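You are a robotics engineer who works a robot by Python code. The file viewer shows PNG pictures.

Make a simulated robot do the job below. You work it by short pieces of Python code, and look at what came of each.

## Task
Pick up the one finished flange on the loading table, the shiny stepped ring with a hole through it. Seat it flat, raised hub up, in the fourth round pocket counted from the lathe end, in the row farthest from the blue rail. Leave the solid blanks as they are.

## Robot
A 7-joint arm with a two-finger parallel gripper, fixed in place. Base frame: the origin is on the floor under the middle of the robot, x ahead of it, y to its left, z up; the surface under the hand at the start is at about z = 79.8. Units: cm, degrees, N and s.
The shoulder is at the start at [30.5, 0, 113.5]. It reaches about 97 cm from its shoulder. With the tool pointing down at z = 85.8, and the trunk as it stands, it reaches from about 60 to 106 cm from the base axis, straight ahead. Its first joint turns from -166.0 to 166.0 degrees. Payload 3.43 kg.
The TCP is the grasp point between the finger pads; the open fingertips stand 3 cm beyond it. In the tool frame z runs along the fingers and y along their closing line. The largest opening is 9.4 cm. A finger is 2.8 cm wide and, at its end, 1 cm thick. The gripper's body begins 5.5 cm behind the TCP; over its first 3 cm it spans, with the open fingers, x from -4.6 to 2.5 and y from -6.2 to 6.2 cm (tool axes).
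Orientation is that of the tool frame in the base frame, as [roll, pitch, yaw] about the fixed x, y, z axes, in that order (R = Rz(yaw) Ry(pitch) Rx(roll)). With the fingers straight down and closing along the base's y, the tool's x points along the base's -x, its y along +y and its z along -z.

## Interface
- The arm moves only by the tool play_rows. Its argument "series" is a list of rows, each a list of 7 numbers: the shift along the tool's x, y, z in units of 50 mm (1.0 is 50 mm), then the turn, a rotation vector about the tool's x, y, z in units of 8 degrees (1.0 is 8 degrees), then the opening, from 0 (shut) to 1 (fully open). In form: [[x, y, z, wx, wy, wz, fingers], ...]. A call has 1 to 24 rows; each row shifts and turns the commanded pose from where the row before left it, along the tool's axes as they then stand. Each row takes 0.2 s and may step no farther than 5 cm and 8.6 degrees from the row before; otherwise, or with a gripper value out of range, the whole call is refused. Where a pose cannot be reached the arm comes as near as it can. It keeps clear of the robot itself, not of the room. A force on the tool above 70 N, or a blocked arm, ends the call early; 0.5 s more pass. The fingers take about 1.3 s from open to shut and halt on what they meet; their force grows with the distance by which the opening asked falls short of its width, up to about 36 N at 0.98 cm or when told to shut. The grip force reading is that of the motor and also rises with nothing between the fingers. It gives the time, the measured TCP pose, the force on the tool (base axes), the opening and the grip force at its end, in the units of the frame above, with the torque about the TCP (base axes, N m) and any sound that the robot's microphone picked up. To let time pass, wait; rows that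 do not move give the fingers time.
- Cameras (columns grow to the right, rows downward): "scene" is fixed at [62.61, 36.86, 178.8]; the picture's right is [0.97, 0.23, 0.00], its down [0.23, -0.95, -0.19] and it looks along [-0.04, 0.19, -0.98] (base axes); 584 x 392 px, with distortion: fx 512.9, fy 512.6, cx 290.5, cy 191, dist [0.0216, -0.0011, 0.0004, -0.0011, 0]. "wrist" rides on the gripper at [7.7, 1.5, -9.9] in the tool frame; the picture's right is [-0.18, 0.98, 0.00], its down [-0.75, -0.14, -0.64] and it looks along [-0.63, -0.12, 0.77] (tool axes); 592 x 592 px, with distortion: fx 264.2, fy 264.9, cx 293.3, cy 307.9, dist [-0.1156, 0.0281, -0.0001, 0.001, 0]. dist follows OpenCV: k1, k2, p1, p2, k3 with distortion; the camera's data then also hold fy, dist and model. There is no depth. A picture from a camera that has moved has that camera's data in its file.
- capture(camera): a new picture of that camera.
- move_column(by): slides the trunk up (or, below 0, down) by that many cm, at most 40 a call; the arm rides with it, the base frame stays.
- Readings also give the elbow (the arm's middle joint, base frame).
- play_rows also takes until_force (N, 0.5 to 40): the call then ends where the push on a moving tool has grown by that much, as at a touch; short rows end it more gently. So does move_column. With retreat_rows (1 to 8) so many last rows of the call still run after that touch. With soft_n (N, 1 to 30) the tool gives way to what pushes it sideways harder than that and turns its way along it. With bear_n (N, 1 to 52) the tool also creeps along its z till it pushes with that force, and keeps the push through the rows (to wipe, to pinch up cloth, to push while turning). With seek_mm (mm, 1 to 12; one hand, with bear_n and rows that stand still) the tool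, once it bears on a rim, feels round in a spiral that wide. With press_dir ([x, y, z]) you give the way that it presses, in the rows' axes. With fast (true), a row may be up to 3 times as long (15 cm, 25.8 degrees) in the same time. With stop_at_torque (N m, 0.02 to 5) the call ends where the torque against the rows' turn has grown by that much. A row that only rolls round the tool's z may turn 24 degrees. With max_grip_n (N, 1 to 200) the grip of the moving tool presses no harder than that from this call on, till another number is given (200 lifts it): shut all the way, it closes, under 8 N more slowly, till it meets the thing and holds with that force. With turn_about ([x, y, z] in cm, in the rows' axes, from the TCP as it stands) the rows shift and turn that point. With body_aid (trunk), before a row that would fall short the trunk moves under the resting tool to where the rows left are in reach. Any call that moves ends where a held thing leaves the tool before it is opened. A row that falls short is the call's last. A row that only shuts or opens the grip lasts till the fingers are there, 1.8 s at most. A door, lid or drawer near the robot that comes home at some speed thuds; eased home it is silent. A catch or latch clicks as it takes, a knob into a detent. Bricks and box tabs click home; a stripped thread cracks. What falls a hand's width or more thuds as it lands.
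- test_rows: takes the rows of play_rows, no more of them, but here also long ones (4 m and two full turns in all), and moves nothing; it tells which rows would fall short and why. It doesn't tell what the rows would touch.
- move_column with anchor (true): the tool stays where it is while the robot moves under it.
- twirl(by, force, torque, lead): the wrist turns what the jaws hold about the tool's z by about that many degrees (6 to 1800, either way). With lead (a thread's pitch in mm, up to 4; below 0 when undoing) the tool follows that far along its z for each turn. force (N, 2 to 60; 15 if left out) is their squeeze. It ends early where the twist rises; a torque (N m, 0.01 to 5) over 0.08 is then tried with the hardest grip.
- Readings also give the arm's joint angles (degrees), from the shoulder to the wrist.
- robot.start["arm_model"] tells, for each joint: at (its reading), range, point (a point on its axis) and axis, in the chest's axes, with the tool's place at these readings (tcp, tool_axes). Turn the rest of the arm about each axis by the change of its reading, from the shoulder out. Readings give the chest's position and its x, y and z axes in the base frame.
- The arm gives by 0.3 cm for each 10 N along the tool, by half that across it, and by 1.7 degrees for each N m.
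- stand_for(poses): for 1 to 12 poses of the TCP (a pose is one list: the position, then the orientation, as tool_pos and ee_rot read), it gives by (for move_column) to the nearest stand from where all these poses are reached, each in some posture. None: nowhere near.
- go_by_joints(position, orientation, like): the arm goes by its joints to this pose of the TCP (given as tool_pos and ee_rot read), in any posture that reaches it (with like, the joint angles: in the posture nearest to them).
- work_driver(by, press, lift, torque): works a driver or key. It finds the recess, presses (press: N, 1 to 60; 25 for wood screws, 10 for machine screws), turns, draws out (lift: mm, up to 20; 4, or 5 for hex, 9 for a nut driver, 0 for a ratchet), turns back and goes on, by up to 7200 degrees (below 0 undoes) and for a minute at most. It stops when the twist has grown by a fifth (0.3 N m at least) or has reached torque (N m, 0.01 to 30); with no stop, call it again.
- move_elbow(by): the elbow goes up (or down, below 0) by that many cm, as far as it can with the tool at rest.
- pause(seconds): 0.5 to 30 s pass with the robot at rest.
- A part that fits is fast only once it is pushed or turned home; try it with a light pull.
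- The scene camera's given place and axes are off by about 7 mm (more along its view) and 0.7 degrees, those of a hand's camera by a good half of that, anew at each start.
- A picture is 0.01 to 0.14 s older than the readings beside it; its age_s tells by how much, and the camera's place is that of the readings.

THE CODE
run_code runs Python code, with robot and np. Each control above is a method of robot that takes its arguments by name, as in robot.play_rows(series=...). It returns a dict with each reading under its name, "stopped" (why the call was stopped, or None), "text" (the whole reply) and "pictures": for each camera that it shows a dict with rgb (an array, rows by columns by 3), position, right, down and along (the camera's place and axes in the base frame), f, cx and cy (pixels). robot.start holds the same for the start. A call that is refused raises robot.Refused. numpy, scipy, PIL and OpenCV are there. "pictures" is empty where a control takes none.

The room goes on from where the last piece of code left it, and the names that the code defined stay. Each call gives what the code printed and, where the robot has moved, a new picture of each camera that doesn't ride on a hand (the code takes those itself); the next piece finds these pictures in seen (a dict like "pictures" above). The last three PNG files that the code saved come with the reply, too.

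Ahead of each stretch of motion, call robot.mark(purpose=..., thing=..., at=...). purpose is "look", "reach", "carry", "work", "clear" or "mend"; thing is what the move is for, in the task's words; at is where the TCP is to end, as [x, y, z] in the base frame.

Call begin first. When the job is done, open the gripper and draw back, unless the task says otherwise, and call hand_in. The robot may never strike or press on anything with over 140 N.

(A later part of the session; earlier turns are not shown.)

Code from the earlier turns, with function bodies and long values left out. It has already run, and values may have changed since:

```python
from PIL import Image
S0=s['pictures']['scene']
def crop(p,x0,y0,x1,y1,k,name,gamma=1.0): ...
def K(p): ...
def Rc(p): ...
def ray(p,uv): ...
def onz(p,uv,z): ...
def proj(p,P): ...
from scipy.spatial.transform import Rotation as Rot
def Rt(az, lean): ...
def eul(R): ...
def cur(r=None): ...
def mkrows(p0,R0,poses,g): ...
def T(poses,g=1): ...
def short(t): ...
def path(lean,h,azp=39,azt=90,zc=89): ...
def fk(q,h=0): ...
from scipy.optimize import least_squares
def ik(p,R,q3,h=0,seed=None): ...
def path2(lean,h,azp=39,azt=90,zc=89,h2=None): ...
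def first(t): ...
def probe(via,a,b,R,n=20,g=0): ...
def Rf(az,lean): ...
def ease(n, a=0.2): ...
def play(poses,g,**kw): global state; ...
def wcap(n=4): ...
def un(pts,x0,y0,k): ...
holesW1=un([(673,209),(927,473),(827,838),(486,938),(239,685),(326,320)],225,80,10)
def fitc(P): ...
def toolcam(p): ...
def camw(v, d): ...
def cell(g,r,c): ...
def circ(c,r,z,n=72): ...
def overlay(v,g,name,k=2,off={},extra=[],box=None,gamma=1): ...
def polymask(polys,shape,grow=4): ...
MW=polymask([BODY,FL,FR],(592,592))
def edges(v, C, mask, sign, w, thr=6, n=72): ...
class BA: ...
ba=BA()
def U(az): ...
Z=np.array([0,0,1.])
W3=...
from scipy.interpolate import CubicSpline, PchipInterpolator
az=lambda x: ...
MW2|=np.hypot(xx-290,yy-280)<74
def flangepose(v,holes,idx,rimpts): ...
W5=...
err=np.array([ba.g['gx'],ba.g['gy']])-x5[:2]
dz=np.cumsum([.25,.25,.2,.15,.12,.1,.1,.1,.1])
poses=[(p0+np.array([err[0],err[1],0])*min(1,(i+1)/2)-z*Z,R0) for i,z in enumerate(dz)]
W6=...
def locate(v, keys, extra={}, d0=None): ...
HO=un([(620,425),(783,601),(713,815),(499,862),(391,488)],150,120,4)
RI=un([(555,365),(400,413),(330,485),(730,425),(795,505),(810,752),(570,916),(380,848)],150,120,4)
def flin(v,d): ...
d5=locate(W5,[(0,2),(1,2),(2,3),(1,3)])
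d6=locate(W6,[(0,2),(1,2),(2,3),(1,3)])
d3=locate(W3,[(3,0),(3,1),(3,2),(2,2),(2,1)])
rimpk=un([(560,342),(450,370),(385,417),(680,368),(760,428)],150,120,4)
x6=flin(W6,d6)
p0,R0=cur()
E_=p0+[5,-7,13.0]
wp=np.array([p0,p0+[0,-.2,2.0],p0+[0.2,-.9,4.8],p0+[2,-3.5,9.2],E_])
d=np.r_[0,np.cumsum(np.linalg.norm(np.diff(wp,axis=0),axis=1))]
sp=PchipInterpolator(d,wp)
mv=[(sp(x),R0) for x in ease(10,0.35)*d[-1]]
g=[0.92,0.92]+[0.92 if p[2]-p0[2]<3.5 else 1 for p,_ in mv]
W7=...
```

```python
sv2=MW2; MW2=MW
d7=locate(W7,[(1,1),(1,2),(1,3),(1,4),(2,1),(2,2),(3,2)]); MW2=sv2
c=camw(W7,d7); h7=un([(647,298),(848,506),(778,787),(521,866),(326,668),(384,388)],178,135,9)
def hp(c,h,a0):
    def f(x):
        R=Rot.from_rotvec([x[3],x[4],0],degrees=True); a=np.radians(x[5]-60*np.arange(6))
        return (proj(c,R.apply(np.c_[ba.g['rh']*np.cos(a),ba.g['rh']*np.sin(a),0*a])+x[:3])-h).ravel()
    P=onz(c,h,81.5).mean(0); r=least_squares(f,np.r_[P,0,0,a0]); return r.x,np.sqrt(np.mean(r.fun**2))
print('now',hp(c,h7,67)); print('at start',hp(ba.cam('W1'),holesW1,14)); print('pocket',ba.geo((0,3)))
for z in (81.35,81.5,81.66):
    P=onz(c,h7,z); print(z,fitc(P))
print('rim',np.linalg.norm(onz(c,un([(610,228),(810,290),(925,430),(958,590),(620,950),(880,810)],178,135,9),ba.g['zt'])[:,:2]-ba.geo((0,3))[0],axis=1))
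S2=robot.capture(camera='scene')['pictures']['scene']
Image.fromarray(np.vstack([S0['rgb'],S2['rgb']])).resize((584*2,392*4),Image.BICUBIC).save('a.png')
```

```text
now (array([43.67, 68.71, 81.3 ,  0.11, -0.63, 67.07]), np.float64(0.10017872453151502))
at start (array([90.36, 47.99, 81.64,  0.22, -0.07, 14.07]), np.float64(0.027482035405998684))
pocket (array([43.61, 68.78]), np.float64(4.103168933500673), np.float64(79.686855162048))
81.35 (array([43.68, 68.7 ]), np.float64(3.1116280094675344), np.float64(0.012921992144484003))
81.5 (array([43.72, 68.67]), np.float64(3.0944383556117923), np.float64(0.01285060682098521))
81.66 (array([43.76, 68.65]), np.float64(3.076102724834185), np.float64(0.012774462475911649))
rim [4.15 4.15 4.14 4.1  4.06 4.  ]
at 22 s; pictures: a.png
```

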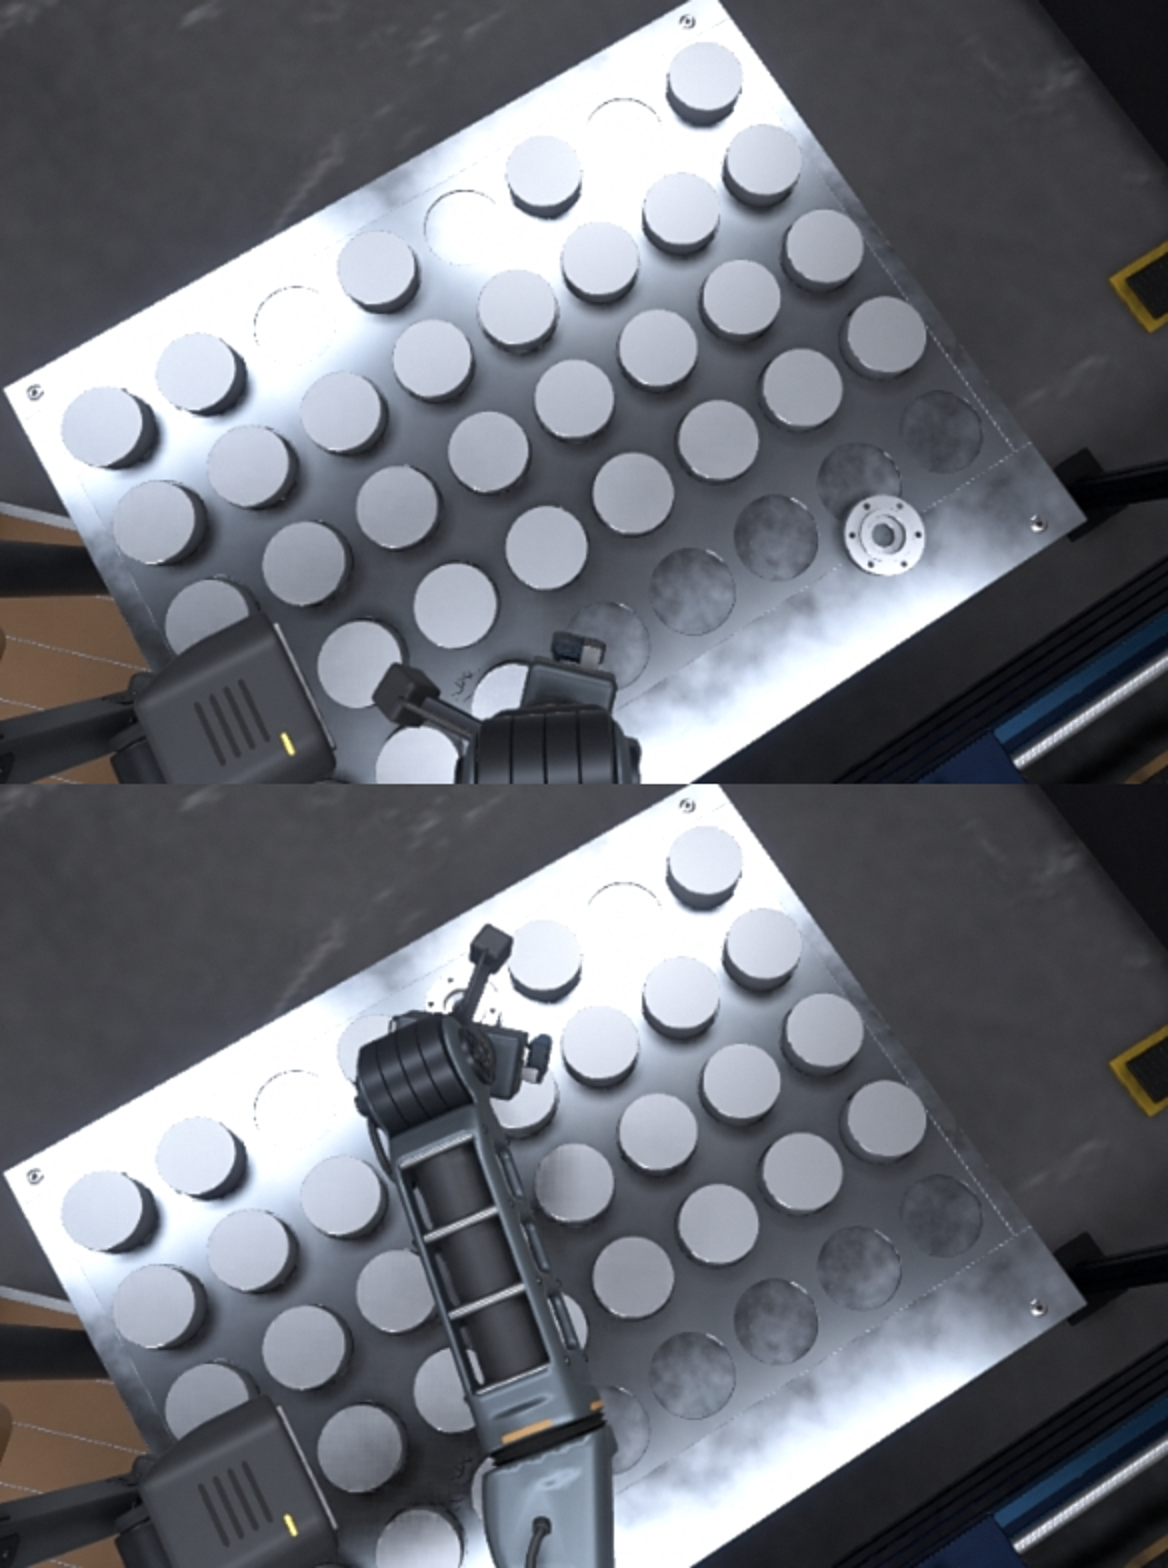

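Request:
hand_in()

```text
Handed in.
```

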